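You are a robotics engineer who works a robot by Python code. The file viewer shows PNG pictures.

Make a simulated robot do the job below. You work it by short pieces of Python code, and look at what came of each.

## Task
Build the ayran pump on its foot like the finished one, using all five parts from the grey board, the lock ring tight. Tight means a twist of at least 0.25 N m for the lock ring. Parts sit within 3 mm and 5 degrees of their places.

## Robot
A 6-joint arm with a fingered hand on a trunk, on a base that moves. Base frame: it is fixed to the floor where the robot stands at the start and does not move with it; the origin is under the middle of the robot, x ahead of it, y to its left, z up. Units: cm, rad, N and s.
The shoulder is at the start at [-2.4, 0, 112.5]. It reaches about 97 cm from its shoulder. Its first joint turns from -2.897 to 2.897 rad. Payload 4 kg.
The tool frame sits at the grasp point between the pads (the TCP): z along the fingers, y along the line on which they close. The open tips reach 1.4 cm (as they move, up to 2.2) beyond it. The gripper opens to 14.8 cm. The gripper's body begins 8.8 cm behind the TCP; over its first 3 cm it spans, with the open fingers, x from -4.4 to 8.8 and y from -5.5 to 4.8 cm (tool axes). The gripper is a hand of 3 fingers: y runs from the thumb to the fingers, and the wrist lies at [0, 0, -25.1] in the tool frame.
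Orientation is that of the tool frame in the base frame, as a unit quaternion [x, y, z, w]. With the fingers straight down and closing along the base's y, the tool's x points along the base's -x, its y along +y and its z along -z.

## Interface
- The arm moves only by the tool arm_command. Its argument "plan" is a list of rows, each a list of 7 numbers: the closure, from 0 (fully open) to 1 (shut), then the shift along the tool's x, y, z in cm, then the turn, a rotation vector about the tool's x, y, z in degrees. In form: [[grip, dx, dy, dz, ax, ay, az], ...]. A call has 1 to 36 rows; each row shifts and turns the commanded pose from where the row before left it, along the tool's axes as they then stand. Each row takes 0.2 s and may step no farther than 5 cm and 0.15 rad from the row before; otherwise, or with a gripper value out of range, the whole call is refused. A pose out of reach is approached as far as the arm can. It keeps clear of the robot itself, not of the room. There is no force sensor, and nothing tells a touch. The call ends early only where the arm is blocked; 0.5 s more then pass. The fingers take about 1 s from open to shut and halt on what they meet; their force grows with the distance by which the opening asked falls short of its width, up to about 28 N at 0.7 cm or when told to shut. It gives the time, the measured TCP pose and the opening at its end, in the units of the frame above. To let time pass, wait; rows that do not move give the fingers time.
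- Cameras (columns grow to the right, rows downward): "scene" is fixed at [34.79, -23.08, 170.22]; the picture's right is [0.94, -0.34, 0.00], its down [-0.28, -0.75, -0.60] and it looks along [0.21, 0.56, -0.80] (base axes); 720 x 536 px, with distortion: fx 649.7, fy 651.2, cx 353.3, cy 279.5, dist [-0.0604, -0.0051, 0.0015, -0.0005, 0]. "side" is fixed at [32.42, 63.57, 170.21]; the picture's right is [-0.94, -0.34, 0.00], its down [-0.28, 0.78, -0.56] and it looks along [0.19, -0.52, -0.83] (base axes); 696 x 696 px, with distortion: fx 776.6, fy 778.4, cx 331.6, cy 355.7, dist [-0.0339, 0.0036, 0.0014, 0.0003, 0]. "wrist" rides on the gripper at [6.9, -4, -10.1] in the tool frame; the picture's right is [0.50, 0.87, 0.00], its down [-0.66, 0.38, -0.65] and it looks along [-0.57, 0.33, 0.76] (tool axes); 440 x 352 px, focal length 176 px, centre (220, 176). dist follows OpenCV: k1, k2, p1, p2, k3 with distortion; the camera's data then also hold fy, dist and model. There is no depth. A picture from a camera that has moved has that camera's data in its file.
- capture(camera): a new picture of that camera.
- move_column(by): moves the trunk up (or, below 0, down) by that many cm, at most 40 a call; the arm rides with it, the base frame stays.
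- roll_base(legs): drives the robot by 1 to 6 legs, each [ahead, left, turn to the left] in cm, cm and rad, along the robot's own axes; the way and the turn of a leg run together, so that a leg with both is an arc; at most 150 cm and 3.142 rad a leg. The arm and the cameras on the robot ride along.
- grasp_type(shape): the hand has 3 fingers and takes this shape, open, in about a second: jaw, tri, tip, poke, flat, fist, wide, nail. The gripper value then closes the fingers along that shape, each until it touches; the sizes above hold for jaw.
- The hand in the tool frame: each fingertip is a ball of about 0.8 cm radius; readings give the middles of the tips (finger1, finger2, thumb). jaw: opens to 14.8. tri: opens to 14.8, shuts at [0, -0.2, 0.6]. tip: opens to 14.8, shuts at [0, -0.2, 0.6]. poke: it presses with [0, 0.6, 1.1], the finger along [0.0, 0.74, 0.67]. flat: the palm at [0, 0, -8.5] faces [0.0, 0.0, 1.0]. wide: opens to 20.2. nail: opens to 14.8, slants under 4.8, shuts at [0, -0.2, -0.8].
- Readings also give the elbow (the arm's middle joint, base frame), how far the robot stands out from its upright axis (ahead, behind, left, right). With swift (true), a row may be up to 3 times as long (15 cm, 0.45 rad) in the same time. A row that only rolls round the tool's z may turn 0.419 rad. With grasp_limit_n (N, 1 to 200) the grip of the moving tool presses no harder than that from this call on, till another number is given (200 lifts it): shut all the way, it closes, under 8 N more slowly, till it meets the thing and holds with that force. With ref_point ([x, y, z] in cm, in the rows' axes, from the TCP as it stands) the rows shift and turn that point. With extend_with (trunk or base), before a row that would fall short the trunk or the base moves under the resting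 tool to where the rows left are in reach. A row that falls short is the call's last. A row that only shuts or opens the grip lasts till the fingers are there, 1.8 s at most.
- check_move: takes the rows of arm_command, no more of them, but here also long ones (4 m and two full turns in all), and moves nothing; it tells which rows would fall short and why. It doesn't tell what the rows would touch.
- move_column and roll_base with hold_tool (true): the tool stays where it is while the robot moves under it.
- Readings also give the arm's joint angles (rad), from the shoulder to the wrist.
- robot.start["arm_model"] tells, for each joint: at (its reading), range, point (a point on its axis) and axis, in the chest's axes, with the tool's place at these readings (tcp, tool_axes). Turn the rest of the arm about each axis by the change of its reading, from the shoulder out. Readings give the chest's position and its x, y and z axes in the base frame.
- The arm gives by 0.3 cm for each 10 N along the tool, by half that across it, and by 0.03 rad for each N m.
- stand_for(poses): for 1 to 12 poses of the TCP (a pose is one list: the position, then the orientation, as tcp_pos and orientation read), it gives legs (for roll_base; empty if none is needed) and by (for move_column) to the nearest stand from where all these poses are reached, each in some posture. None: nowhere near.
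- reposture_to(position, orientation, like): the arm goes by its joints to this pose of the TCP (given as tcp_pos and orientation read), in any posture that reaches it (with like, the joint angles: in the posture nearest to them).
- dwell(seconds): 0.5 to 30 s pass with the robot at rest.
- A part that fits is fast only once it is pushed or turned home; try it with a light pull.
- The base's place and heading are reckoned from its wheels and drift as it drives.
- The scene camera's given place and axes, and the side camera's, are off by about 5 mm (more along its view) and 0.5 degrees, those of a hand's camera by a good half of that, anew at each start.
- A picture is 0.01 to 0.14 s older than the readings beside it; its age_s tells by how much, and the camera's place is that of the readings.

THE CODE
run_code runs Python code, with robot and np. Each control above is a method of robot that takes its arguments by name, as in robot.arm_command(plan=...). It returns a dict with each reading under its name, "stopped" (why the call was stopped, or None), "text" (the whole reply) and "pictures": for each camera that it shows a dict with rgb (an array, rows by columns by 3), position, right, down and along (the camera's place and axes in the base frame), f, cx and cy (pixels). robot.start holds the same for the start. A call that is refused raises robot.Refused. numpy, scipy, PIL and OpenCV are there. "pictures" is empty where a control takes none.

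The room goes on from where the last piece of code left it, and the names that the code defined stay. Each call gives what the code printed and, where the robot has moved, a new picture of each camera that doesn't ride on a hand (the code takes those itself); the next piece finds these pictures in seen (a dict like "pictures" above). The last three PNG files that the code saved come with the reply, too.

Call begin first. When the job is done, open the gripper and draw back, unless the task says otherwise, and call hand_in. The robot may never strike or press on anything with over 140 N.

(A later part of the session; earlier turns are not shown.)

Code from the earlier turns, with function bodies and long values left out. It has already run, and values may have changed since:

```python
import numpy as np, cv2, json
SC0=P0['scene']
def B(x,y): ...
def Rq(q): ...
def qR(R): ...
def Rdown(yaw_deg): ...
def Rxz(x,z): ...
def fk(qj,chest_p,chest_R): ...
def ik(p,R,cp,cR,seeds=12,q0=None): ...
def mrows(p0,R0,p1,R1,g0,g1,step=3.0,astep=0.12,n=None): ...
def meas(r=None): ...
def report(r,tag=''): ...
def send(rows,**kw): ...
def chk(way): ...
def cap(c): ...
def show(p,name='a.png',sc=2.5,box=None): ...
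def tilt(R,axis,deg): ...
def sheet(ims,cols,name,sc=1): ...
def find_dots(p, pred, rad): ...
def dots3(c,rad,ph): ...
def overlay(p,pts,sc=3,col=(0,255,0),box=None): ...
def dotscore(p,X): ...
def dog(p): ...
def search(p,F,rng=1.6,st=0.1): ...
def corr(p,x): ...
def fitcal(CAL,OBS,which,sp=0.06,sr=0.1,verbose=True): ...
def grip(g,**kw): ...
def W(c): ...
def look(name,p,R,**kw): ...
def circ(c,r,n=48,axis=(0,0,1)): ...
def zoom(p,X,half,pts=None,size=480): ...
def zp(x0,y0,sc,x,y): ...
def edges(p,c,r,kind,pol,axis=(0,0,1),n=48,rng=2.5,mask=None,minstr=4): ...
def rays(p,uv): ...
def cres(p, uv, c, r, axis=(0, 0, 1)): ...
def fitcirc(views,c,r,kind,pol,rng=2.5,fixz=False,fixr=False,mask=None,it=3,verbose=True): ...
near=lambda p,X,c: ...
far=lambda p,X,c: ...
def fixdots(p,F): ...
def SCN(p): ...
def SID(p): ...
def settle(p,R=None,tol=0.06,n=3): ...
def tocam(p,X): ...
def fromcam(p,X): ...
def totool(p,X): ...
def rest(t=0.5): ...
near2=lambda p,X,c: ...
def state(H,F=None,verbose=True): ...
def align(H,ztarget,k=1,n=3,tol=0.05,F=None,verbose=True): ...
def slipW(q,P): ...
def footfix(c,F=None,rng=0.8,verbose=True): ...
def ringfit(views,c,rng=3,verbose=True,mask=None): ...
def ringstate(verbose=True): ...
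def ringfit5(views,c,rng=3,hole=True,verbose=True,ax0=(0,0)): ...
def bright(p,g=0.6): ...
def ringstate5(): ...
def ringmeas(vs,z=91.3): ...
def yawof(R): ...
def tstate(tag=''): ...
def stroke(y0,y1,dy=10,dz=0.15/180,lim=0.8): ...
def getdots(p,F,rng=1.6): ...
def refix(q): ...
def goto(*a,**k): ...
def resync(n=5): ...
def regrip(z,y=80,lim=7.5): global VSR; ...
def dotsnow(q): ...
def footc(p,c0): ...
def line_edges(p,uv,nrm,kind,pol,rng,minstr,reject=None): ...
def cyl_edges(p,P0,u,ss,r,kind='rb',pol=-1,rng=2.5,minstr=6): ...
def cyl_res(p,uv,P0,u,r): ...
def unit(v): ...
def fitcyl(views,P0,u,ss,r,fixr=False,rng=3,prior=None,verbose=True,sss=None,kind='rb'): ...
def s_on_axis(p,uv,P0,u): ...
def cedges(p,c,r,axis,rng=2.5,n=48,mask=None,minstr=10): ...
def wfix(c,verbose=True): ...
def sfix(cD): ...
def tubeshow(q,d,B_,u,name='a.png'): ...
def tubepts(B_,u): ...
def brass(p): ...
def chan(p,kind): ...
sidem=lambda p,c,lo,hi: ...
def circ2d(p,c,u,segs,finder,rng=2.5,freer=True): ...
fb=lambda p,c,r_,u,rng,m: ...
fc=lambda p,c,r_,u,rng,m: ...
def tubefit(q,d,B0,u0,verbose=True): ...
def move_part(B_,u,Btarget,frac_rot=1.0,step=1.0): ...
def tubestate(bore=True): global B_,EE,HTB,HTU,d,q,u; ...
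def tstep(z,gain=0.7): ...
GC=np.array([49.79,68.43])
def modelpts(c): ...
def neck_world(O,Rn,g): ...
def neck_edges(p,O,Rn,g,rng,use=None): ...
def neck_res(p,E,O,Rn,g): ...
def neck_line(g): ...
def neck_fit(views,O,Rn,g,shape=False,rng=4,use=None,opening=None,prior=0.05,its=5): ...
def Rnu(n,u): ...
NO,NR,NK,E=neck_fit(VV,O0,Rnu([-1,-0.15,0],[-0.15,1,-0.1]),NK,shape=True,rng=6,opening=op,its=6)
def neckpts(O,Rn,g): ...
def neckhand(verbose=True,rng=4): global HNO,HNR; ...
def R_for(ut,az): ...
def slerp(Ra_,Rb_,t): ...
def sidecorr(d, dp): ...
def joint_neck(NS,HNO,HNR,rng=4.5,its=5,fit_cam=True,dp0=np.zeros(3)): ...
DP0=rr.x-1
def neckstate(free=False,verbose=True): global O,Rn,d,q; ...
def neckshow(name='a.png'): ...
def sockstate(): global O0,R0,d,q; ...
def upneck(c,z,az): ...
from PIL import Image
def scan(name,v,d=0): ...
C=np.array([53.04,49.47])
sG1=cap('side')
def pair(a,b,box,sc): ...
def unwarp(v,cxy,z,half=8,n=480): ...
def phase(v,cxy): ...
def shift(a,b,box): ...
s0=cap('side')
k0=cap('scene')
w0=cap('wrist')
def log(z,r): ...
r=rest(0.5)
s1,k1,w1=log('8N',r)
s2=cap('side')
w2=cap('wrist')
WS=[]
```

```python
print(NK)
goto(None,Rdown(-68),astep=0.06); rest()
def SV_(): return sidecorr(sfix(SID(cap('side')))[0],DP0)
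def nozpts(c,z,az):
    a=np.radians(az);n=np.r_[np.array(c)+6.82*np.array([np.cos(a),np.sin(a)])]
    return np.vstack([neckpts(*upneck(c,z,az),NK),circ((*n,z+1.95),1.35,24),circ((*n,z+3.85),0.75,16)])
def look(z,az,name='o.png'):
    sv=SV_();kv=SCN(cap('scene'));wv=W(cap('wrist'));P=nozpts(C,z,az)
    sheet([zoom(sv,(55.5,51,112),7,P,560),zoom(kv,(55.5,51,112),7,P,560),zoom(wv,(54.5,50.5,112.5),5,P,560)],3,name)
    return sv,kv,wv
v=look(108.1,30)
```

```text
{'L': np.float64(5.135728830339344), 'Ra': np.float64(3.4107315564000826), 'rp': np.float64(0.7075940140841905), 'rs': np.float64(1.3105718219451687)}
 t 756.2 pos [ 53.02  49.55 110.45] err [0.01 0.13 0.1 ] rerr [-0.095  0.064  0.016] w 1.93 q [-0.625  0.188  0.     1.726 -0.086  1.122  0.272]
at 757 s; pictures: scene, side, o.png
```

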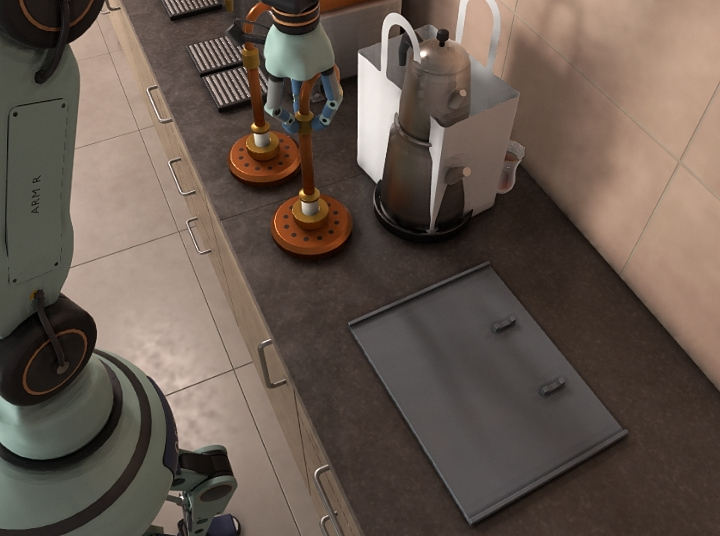

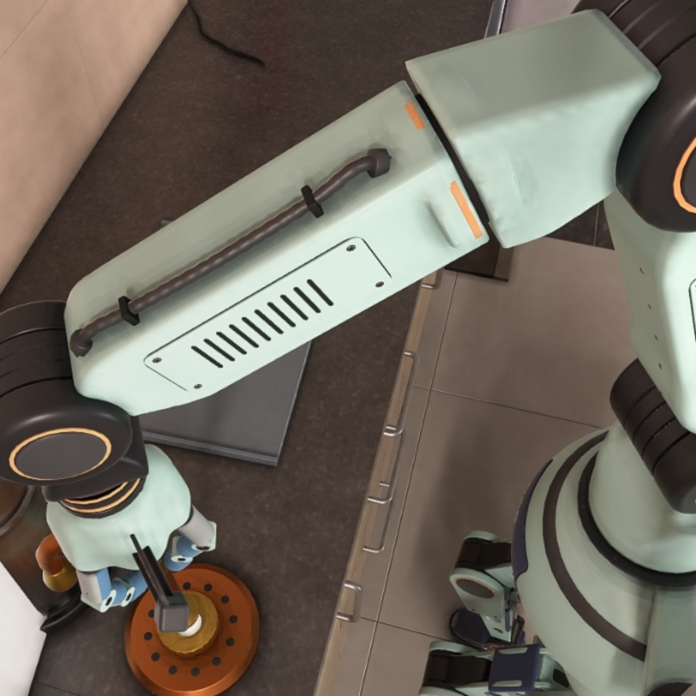

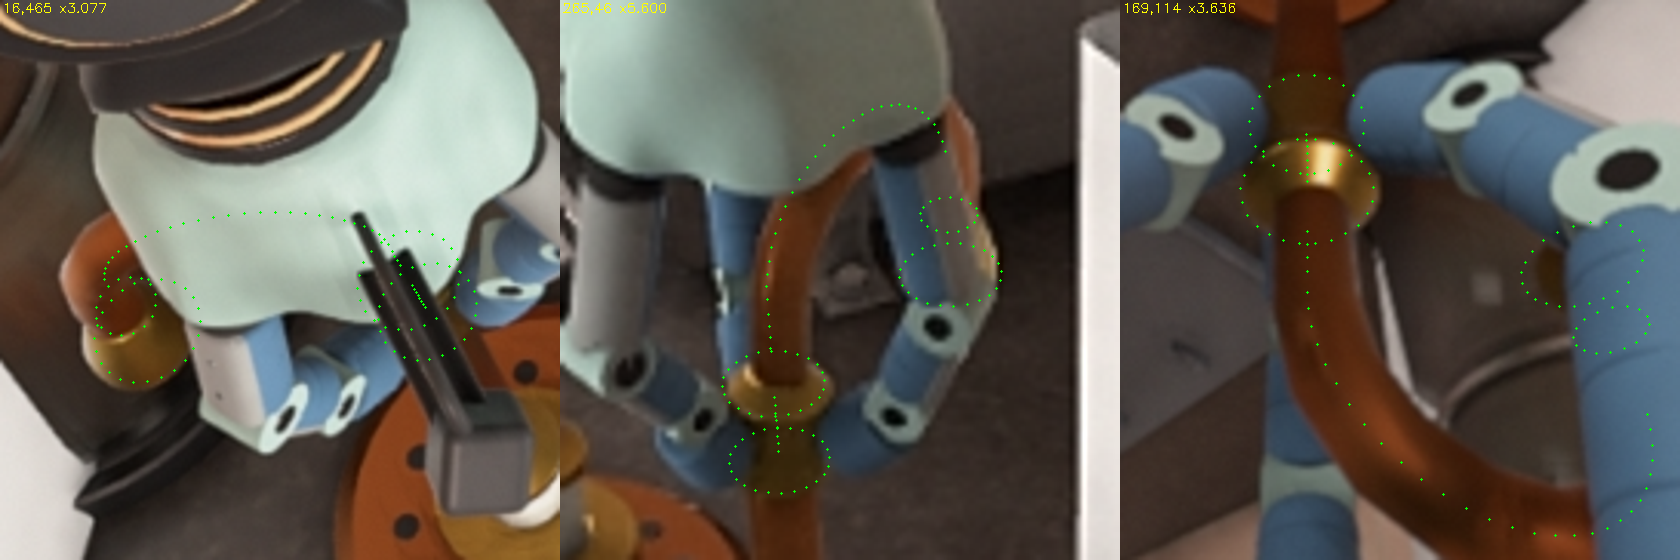

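```python
sA=cap('side');kA=cap('scene');wA_=cap('wrist')
def log2(z,r):
    s=cap('side');k=cap('scene');w_=cap('wrist')
    f=lambda x:None if x is None else x[0]
    print(z,r['tcp_pos'],r['width'],'side noz',f(shift(sA,s,(32,540,72,594))),'scene sock',f(shift(kA,k,(294,106,315,140))),'scene pipe',f(shift(kA,k,(296,84,314,116))),'collar',f(shift(k0,k,(296,182,324,206))),'wrist arch',f(shift(wA_,w_,(222,225,290,280))),'wrist sock',f(shift(wA_,w_,(200,148,244,180))))
    return s,k,w_
for z in (110.1,109.9,109.7,109.5,109.3):
    r=goto((53.01,49.38,z),None,step=0.2,quiet=True); r=rest(0.5); log2(z,r)
v=look(107.65,30)
```

```text
110.1 [53.04, 49.52, 110.38] 1.95 side noz [ 0.25 -0.37] scene sock [0.18 0.44] scene pipe [0.14 0.28] collar [0.05 0.  ] wrist arch [-0.17  0.72] wrist sock [-0.01 -0.02]
109.9 [53.11, 49.42, 110.12] 1.95 side noz [1.75 0.63] scene sock [-0.05  1.93] scene pipe [-0.28  1.37] collar [0.05 0.03] wrist arch [-0.02  1.77] wrist sock [ 0.09 -0.09]
109.7 [53.04, 49.56, 109.8] 1.95 side noz [3.1  1.75] scene sock [-0.15  3.35] scene pipe [-0.48  2.37] collar [0.05 0.05] wrist arch [0.15 2.28] wrist sock [ 0.18 -0.18]
109.5 [53.04, 49.57, 109.75] 1.97 side noz [3.26 2.22] scene sock [-0.53  3.34] scene pipe [-1.32  1.9 ] collar [0.05 0.03] wrist arch [0.41 2.63] wrist sock [ 0.46 -0.43]
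109.3 [53.09, 49.45, 109.7] 2.02 side noz [3.18 2.2 ] scene sock [-0.46  3.28] scene pipe [-1.31  2.13] collar [0.03 0.04] wrist arch [0.36 3.27] wrist sock [ 0.28 -0.41]
at 762 s; pictures: scene, side, o.png
```

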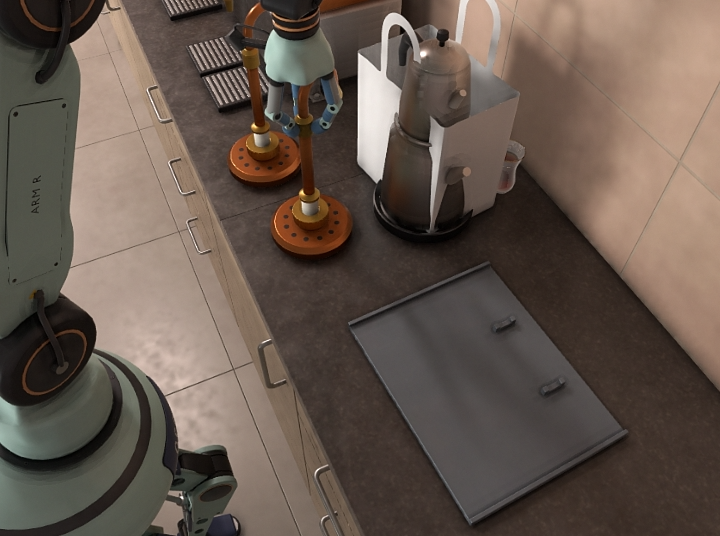

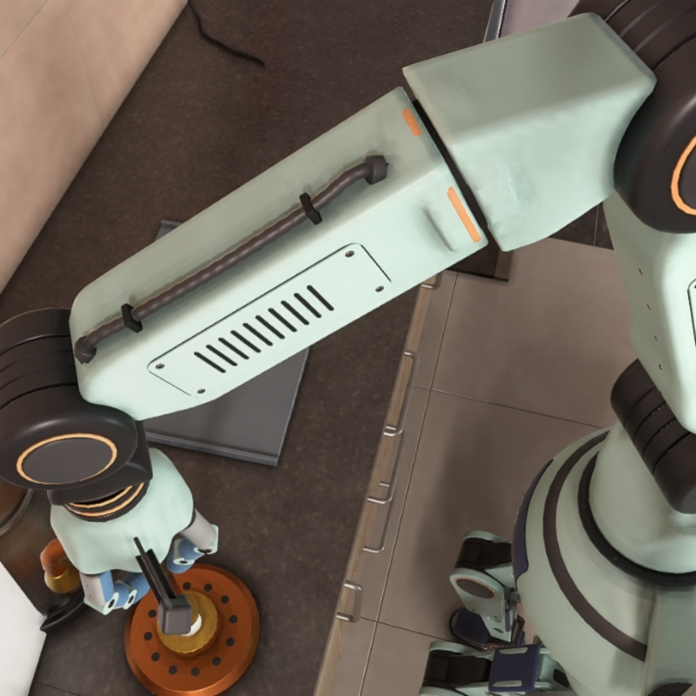

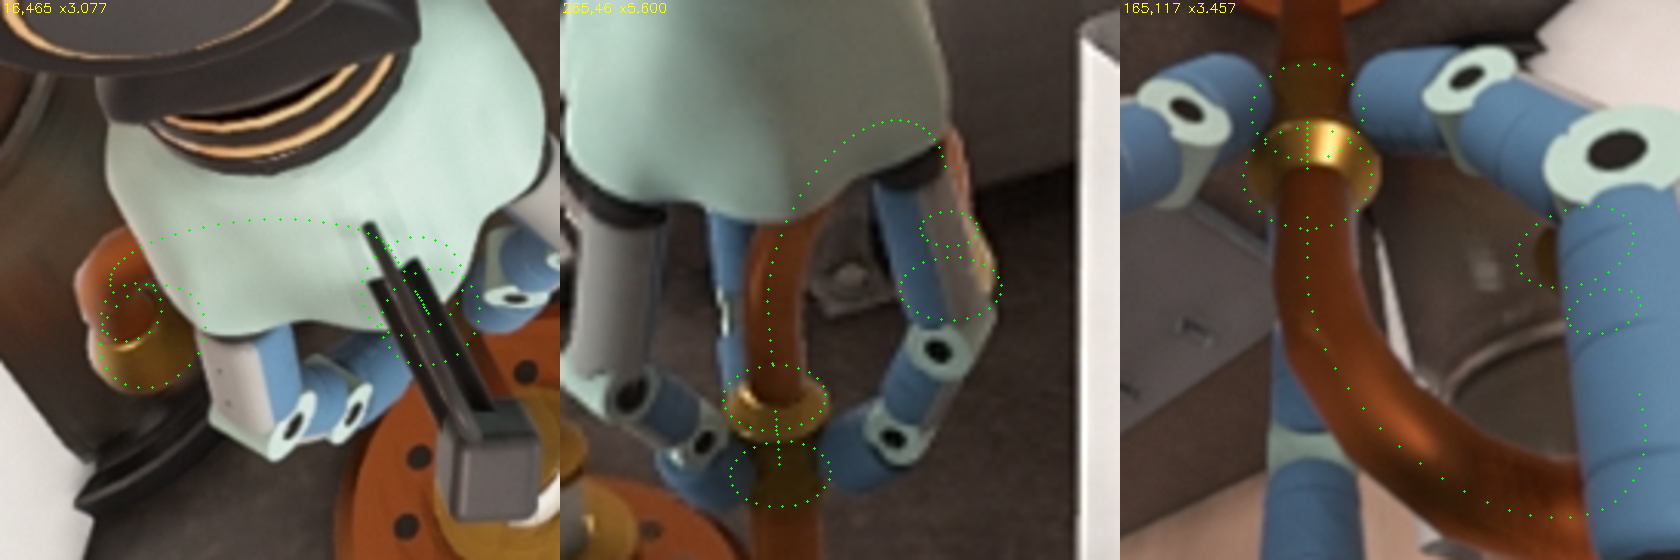

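```python
r=grip(1.0,grasp_limit_n=18); r=rest(0.5); log2('18N',r)
for z in (109.1,108.9,108.7):
    r=goto((53.01,49.38,z),None,step=0.2,quiet=True); r=rest(0.5); log2(z,r)
r=rest(1.0)
r=goto((53.01,49.38,109.3),None,step=0.2,quiet=True); r=rest(0.5); log2(109.3,r)
r=grip(0.68); r=rest(1.0); sB,kB,wB=log2('open',r)
r=goto((53.01,49.38,109.7),None,step=0.2,quiet=True); r=rest(0.5); log2(109.7,r)
v=look(107.65,30)
```

```text
18N [53.09, 49.46, 109.67] 2.07 side noz [3.16 2.36] scene sock [-0.47  3.32] scene pipe [-1.37  2.34] collar [0.06 0.04] wrist arch [0.4  4.23] wrist sock [ 0.04 -0.03]
109.1 [53.03, 49.49, 109.64] 2.04 side noz [3.37 2.32] scene sock [-0.61  3.28] scene pipe [-1.46  2.4 ] collar [0.05 0.08] wrist arch [0.33 4.86] wrist sock [0.16 0.48]
108.9 [53.06, 49.48, 109.6] 2.09 side noz [3.27 2.16] scene sock [-0.43  3.31] scene pipe None collar [0.06 0.08] wrist arch [0.46 5.46] wrist sock [0.1 0.6]
108.7 [53.03, 49.53, 109.54] 2.1 side noz [3.63 2.07] scene sock [-0.48  3.28] scene pipe None collar [0.04 0.04] wrist arch [0.72 6.11] wrist sock [0.53 1.32]
109.3 [53.09, 49.47, 109.66] 2.08 side noz [3.25 2.07] scene sock [-0.44  3.26] scene pipe None collar [0.03 0.04] wrist arch [0.6  4.15] wrist sock [0.54 0.13]
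open [53.16, 49.36, 109.36] 4.86 side noz [3.48 2.23] scene sock [-0.59  3.38] scene pipe None collar [0.04 0.05] wrist arch [0.5  8.02] wrist sock [2.17 0.94]
109.7 [53.14, 49.29, 109.82] 4.86 side noz [3.41 2.29] scene sock [-0.61  3.34] scene pipe [-1.35  1.94] collar [0.04 0.06] wrist arch [1.19 1.  ] wrist sock [ 2.28 -2.11]
at 771 s; pictures: scene, side, o.png
```

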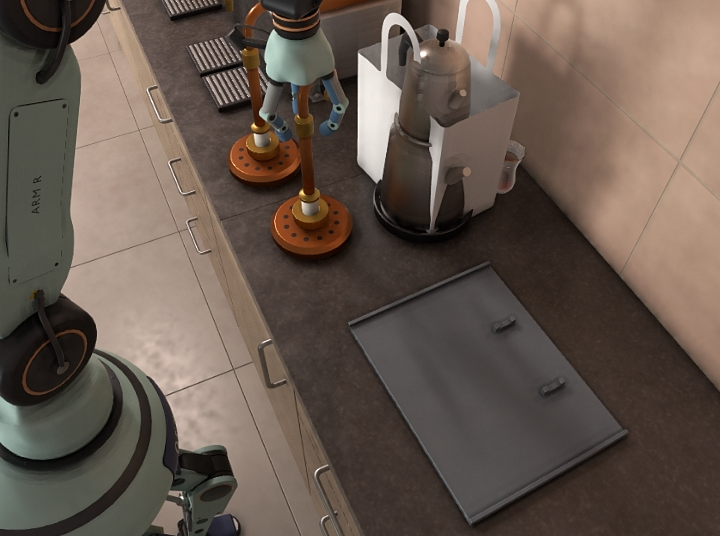

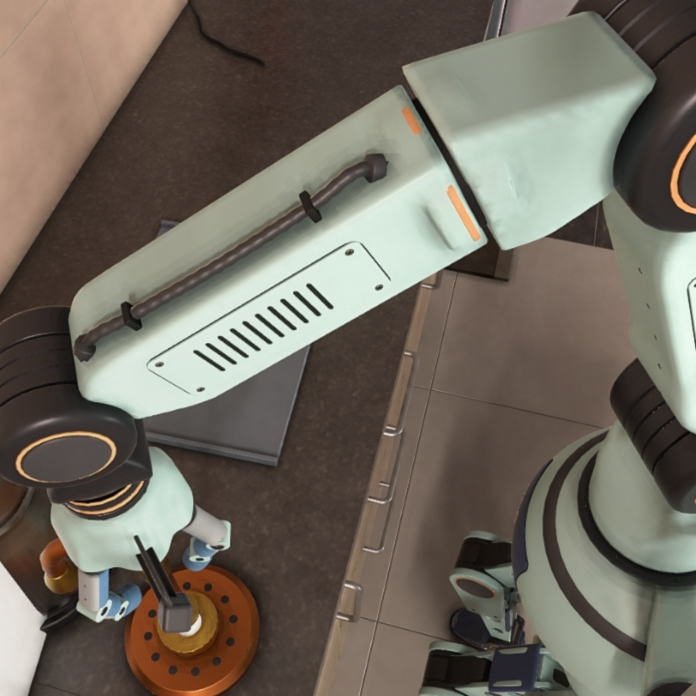

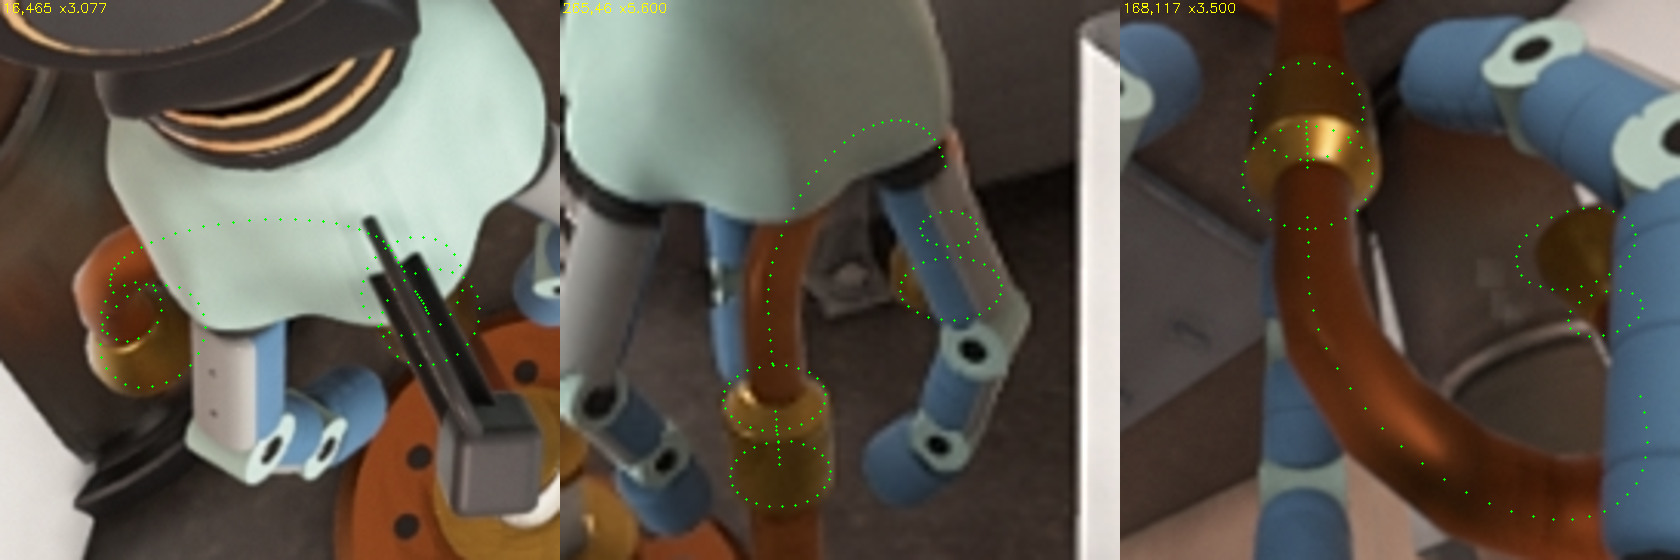

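```python
r=goto((53.0,49.42,109.7),None,step=0.2,quiet=True)
r=grip(0.76); r=grip(1.0,grasp_limit_n=6); r=rest(1.0); log2('6N',r)
for yw in (-70,-72,-74):
    goto(None,Rdown(yw),astep=0.03,quiet=True); r=rest(0.5); log2(yw,r)
```

```text
6N [53.14, 49.52, 109.73] 2.2 side noz [2.95 2.78] scene sock [-0.5   3.18] scene pipe [-1.28  1.86] collar [0.04 0.07] wrist arch [0.31 2.05] wrist sock [ 0.88 -1.14]
-70 [53.13, 49.52, 109.72] 2.2 side noz [2.89 3.  ] scene sock [-0.49  3.12] scene pipe [-1.18  2.09] collar [0.06 0.06] wrist arch [1.11 1.8 ] wrist sock [ 0.73 -1.15]
-72 [53.02, 49.32, 109.68] 2.2 side noz [3.3  2.47] scene sock [-0.55  3.25] scene pipe [-1.22  2.44] collar [0.06 0.08] wrist arch [2.11 1.76] wrist sock [ 0.74 -1.32]
-74 [52.98, 49.36, 109.68] 2.16 side noz [3.16 2.74] scene sock [-0.99  3.09] scene pipe [-1.19  2.64] collar [-0.    0.04] wrist arch [8.11 6.01] wrist sock [ 0.41 -1.13]
at 779 s; pictures: scene, side
```

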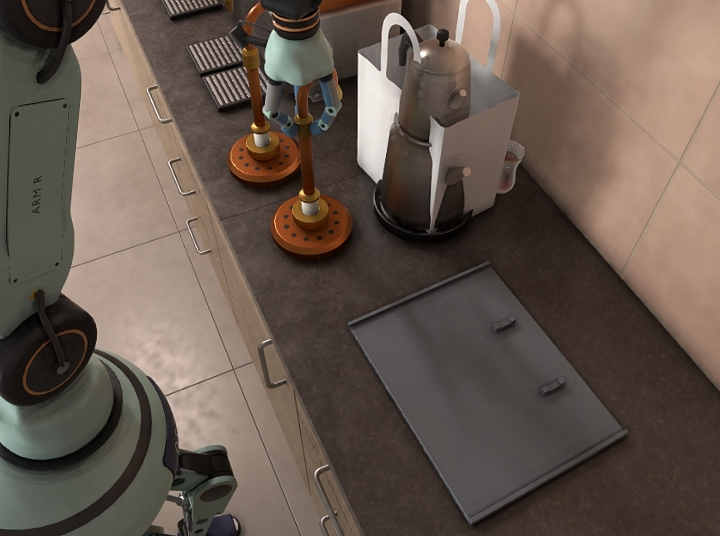

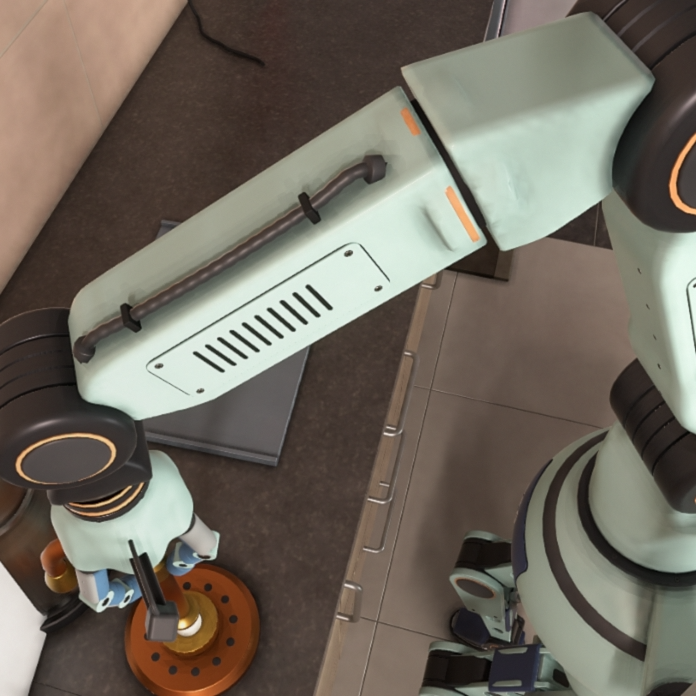

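```python
r=grip(0.6); r=rest(0.8); log2('open',r)
goto(None,Rdown(-62),astep=0.06,quiet=True)
goto((53.03,49.45,114),None,step=1.0); rest()
c1=cap('wrist')
goto((53.03,49.45,119),None,step=1.5); rest()
c2=cap('wrist')
goto((53.03,49.45,123),None,step=2.0); rest()
c3=cap('wrist')
P=nozpts(C,107.65,31.5)
sheet([zoom(W(x),(54.5,50.5,111.5),7,P,560) for x in (c1,c2,c3)],3,'w.png')
```

```text
open [52.95, 49.47, 109.75] 5.98 side noz [2.91 2.2 ] scene sock [-0.34  3.76] scene pipe [-0.9   2.83] collar [0.03 0.07] wrist arch [9.47 6.6 ] wrist sock [ 1.25 -0.41]
 t 783.9 pos [ 53.02  49.36 114.18] err [-0.01 -0.09  0.18] rerr [ 0.118  0.196 -0.006] w 5.98 q [-0.63   0.159  0.     1.658 -0.082  1.22   0.164] 
 t 785.5 pos [ 53.12  49.34 119.16] err [ 0.09 -0.11  0.16] rerr [ 0.157  0.039 -0.006] w 5.98 q [-0.639  0.134  0.     1.546 -0.079  1.356  0.161] 
 t 786.8 pos [ 53.18  49.27 123.03] err [ 0.15 -0.18  0.03] rerr [ 0.157  0.039 -0.006] w 5.98 q [-0.642  0.127  0.     1.442 -0.079  1.468  0.155]
at 787 s; pictures: scene, side, w.png
```

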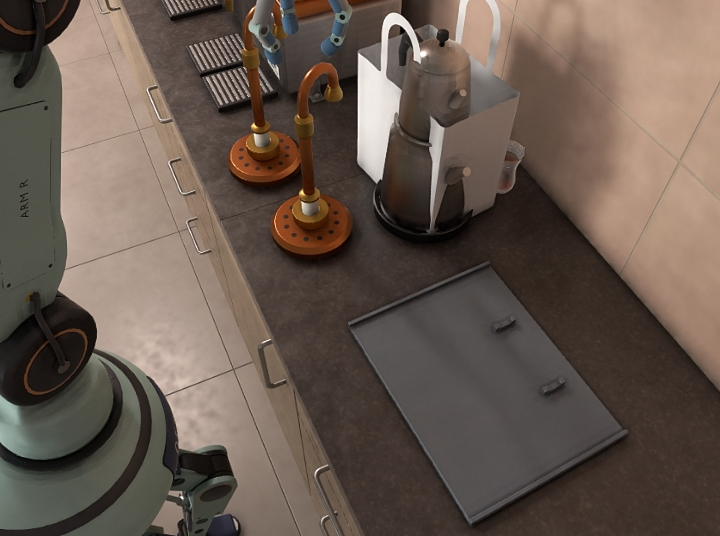

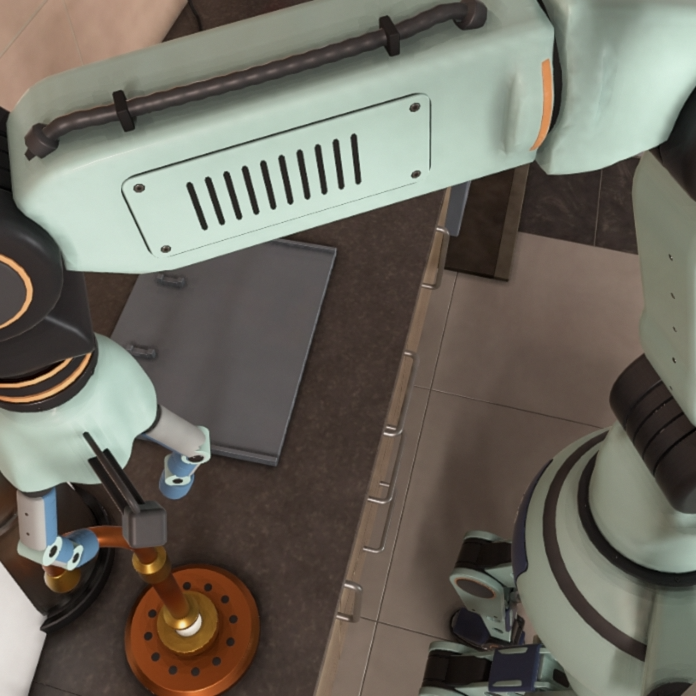

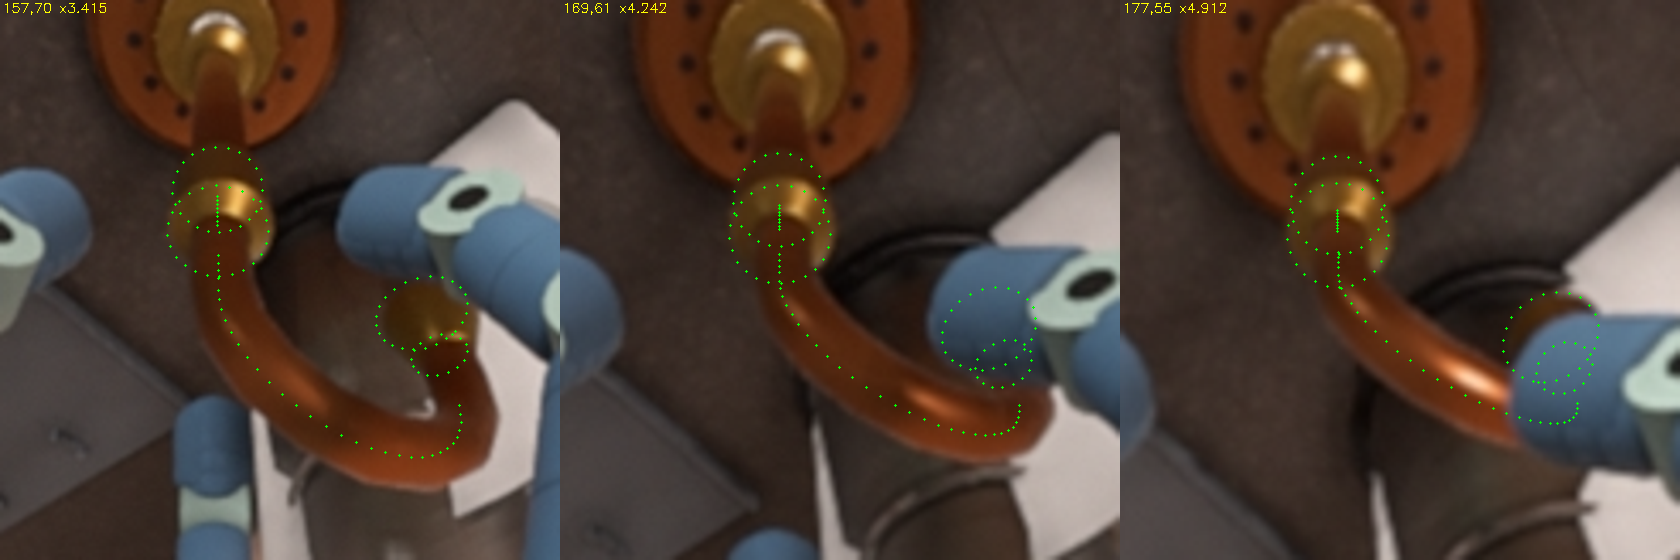

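```python
goto((52,30,124),Rdown(-45),quiet=True)
goto((50,12,124),Rdown(-45),quiet=True)
grip(0.0,grasp_limit_n=200); r=rest(3.0)
sv=SV_();kv=SCN(cap('scene'))
def pumppts(c,az):
    return np.vstack([nozpts(c,107.65,az),circ((*c,90.97),2.55,32)])
ims=[zoom(kv,(54.5,50.5,102),17,pumppts(C,32),600),zoom(kv,(GC[0]+1.5,GC[1]+1,102),17,pumppts(GC,28.9),600),zoom(sv,(55,50.5,104),12,pumppts(C,32),600)]
sheet(ims,3,'fin.png')
k=cap('scene')
Image.fromarray(pair(SC0,k,(200,0,560,300),2.2)).save('cmp.png')
for nm,b in (('finished foot',(228,135,275,185)),('finished neck',(240,0,292,75)),('kettle',(395,30,475,235)),('bag',(356,40,400,180)),('glass',(496,138,528,196))):
    print(nm,shift(SC0,k,b))
```

```text
finished foot (array([-0.01,  0.04], dtype=float32), 0.94)
finished neck None
kettle (array([1.86, 5.6 ], dtype=float32), 0.305)
bag None
glass (array([0.01, 0.01], dtype=float32), 0.999)
at 795 s; pictures: scene, side, fin.png, cmp.png
```

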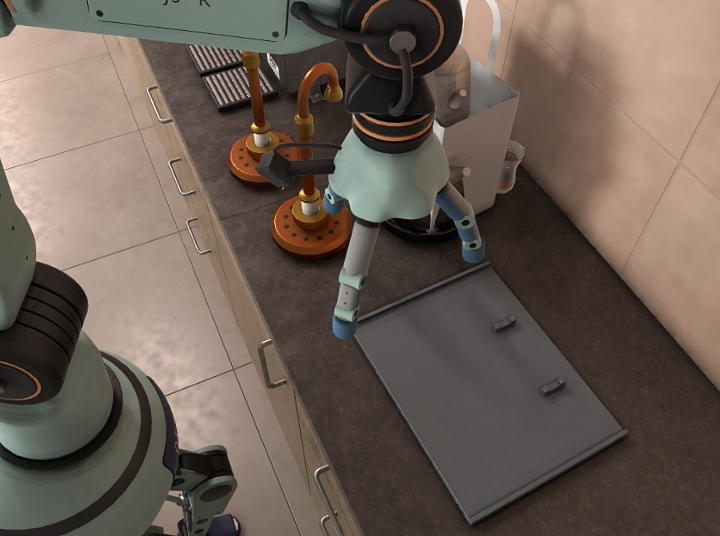

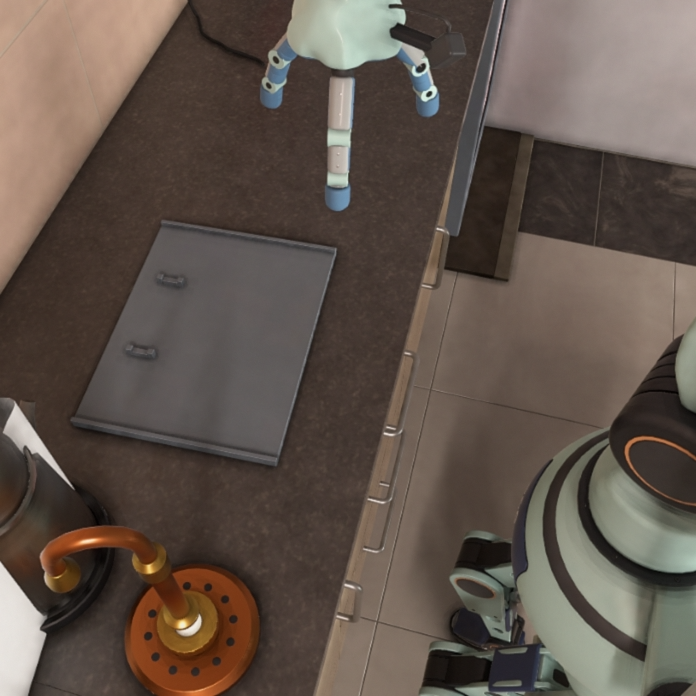

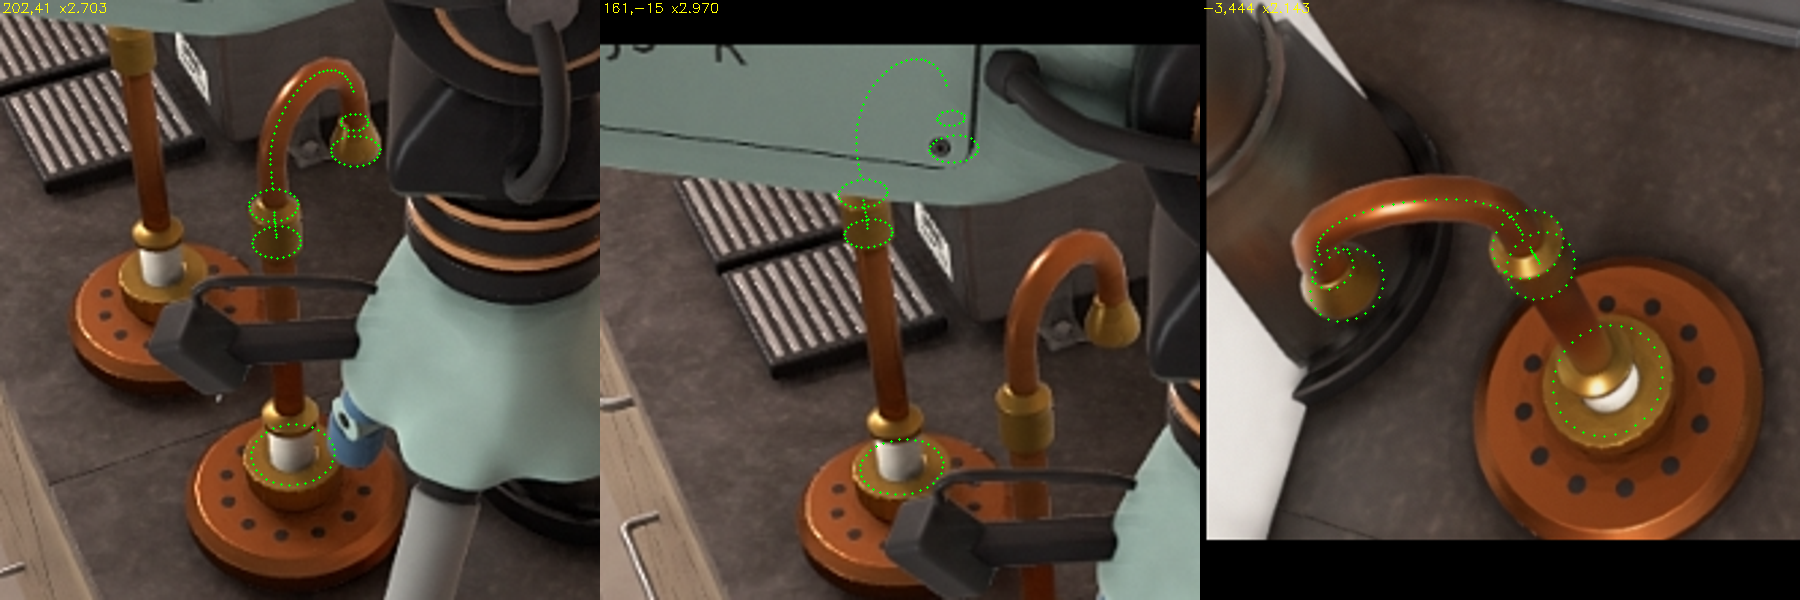

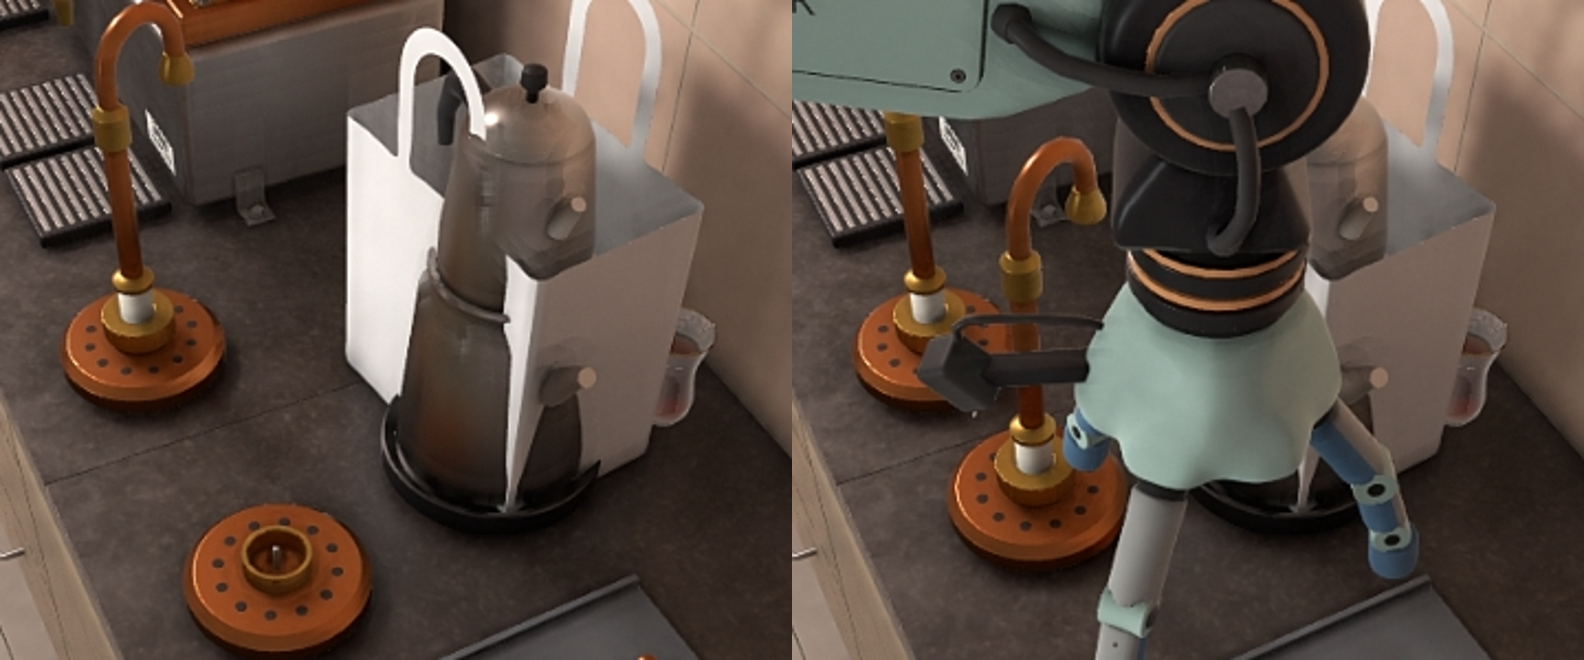

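```python
chk([((58,-6,104),Rdown(-45))])
goto((58,-6,104),Rdown(-45),quiet=True); r=rest(2.0)
k=cap('scene'); s=cap('side')
for nm,b in (('finished neck',(240,0,292,50)),('kettle top',(395,28,475,110)),('kettle base',(372,205,475,245)),('bag',(356,8,420,75)),('board',(430,440,630,530))):
    print(nm,shift(SC0,k,b))
print('my foot since before the turn',shift(sG1,s,(122,640,262,696)),'ring',shift(sG1,s,(160,630,222,662)))
print(r['text'])
```

```text
every row is in reach
fingertips at the last pose, as now bent (base frame): [[56.2, 1.9, 103.3], [66.3, -8.1, 103.3], [52.5, -11.8, 103.3]]
finished neck (array([0.03, 0.  ], dtype=float32), 0.996)
kettle top (array([-0.02,  0.02], dtype=float32), 0.996)
kettle base None
bag (array([-0.01, -0.01], dtype=float32), 0.999)
board (array([ 7.55, 11.21], dtype=float32), 0.504)
my foot since before the turn (array([-0.01, -0.16], dtype=float32), 0.996) ring (array([ 0.06, -0.14], dtype=float32), 0.996)
clock: 799.6
tcp_pos: [58.52, -5.97, 103.87]
orientation: [0.381, 0.925, 0.001, 0.001]
width: 14.66
shape: jaw
fingertips: [[7.13, 4.07, 0.58], [-7.12, 4.09, 0.6], [0.07, -8.13, 0.64]]
joint angles: [0.606, 0.412, 0.0, 1.578, 0.091, 1.045, -1.438]
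elbow: [32.96, 12.79, 142.96]
trunk travel left (down, up): [-27.5, 4.2]
robot x, y, heading: [16.08, 23.45, -0.001]
stands out: [51.6, 27.8, 33.1, 36.4]
chest position: [10.58, 23.4, 112.98]
chest axes: [[0.9912, -0.0017, -0.1322], [0.0017, 1.0, 0.0], [0.1322, -0.0002, 0.9912]]
at 800 s; pictures: scene, side
```

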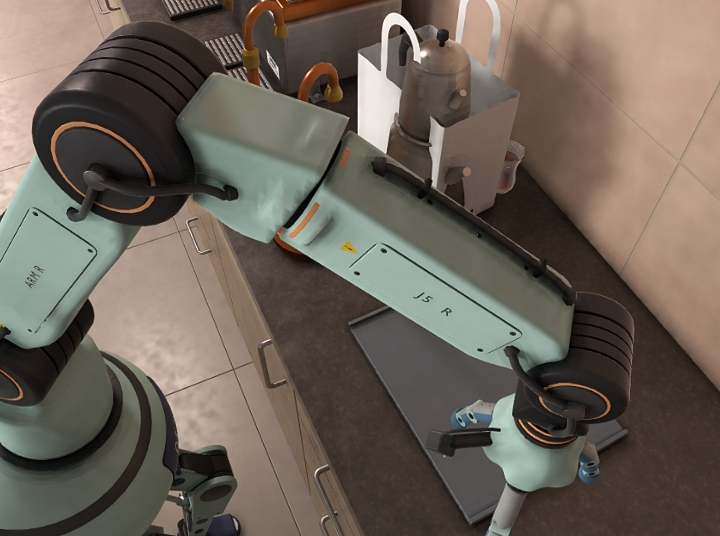

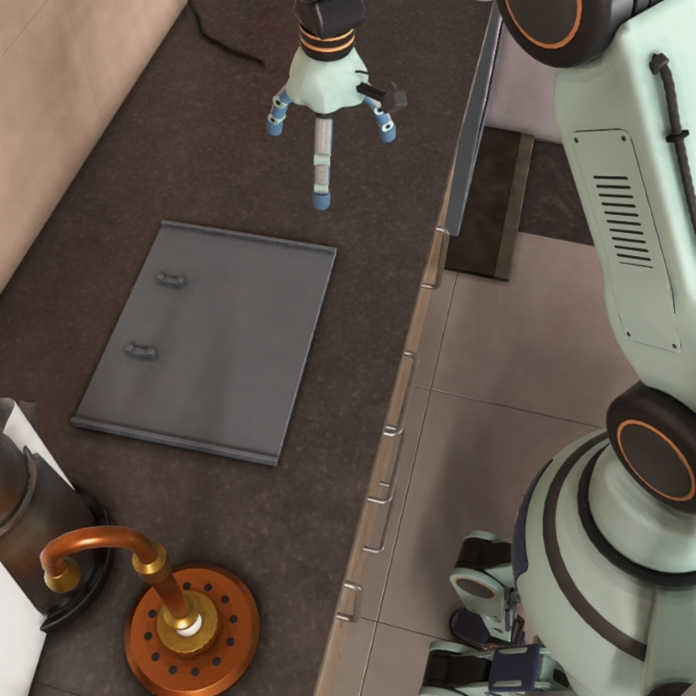

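Request:
hand_in()

```text
Handed in.
```

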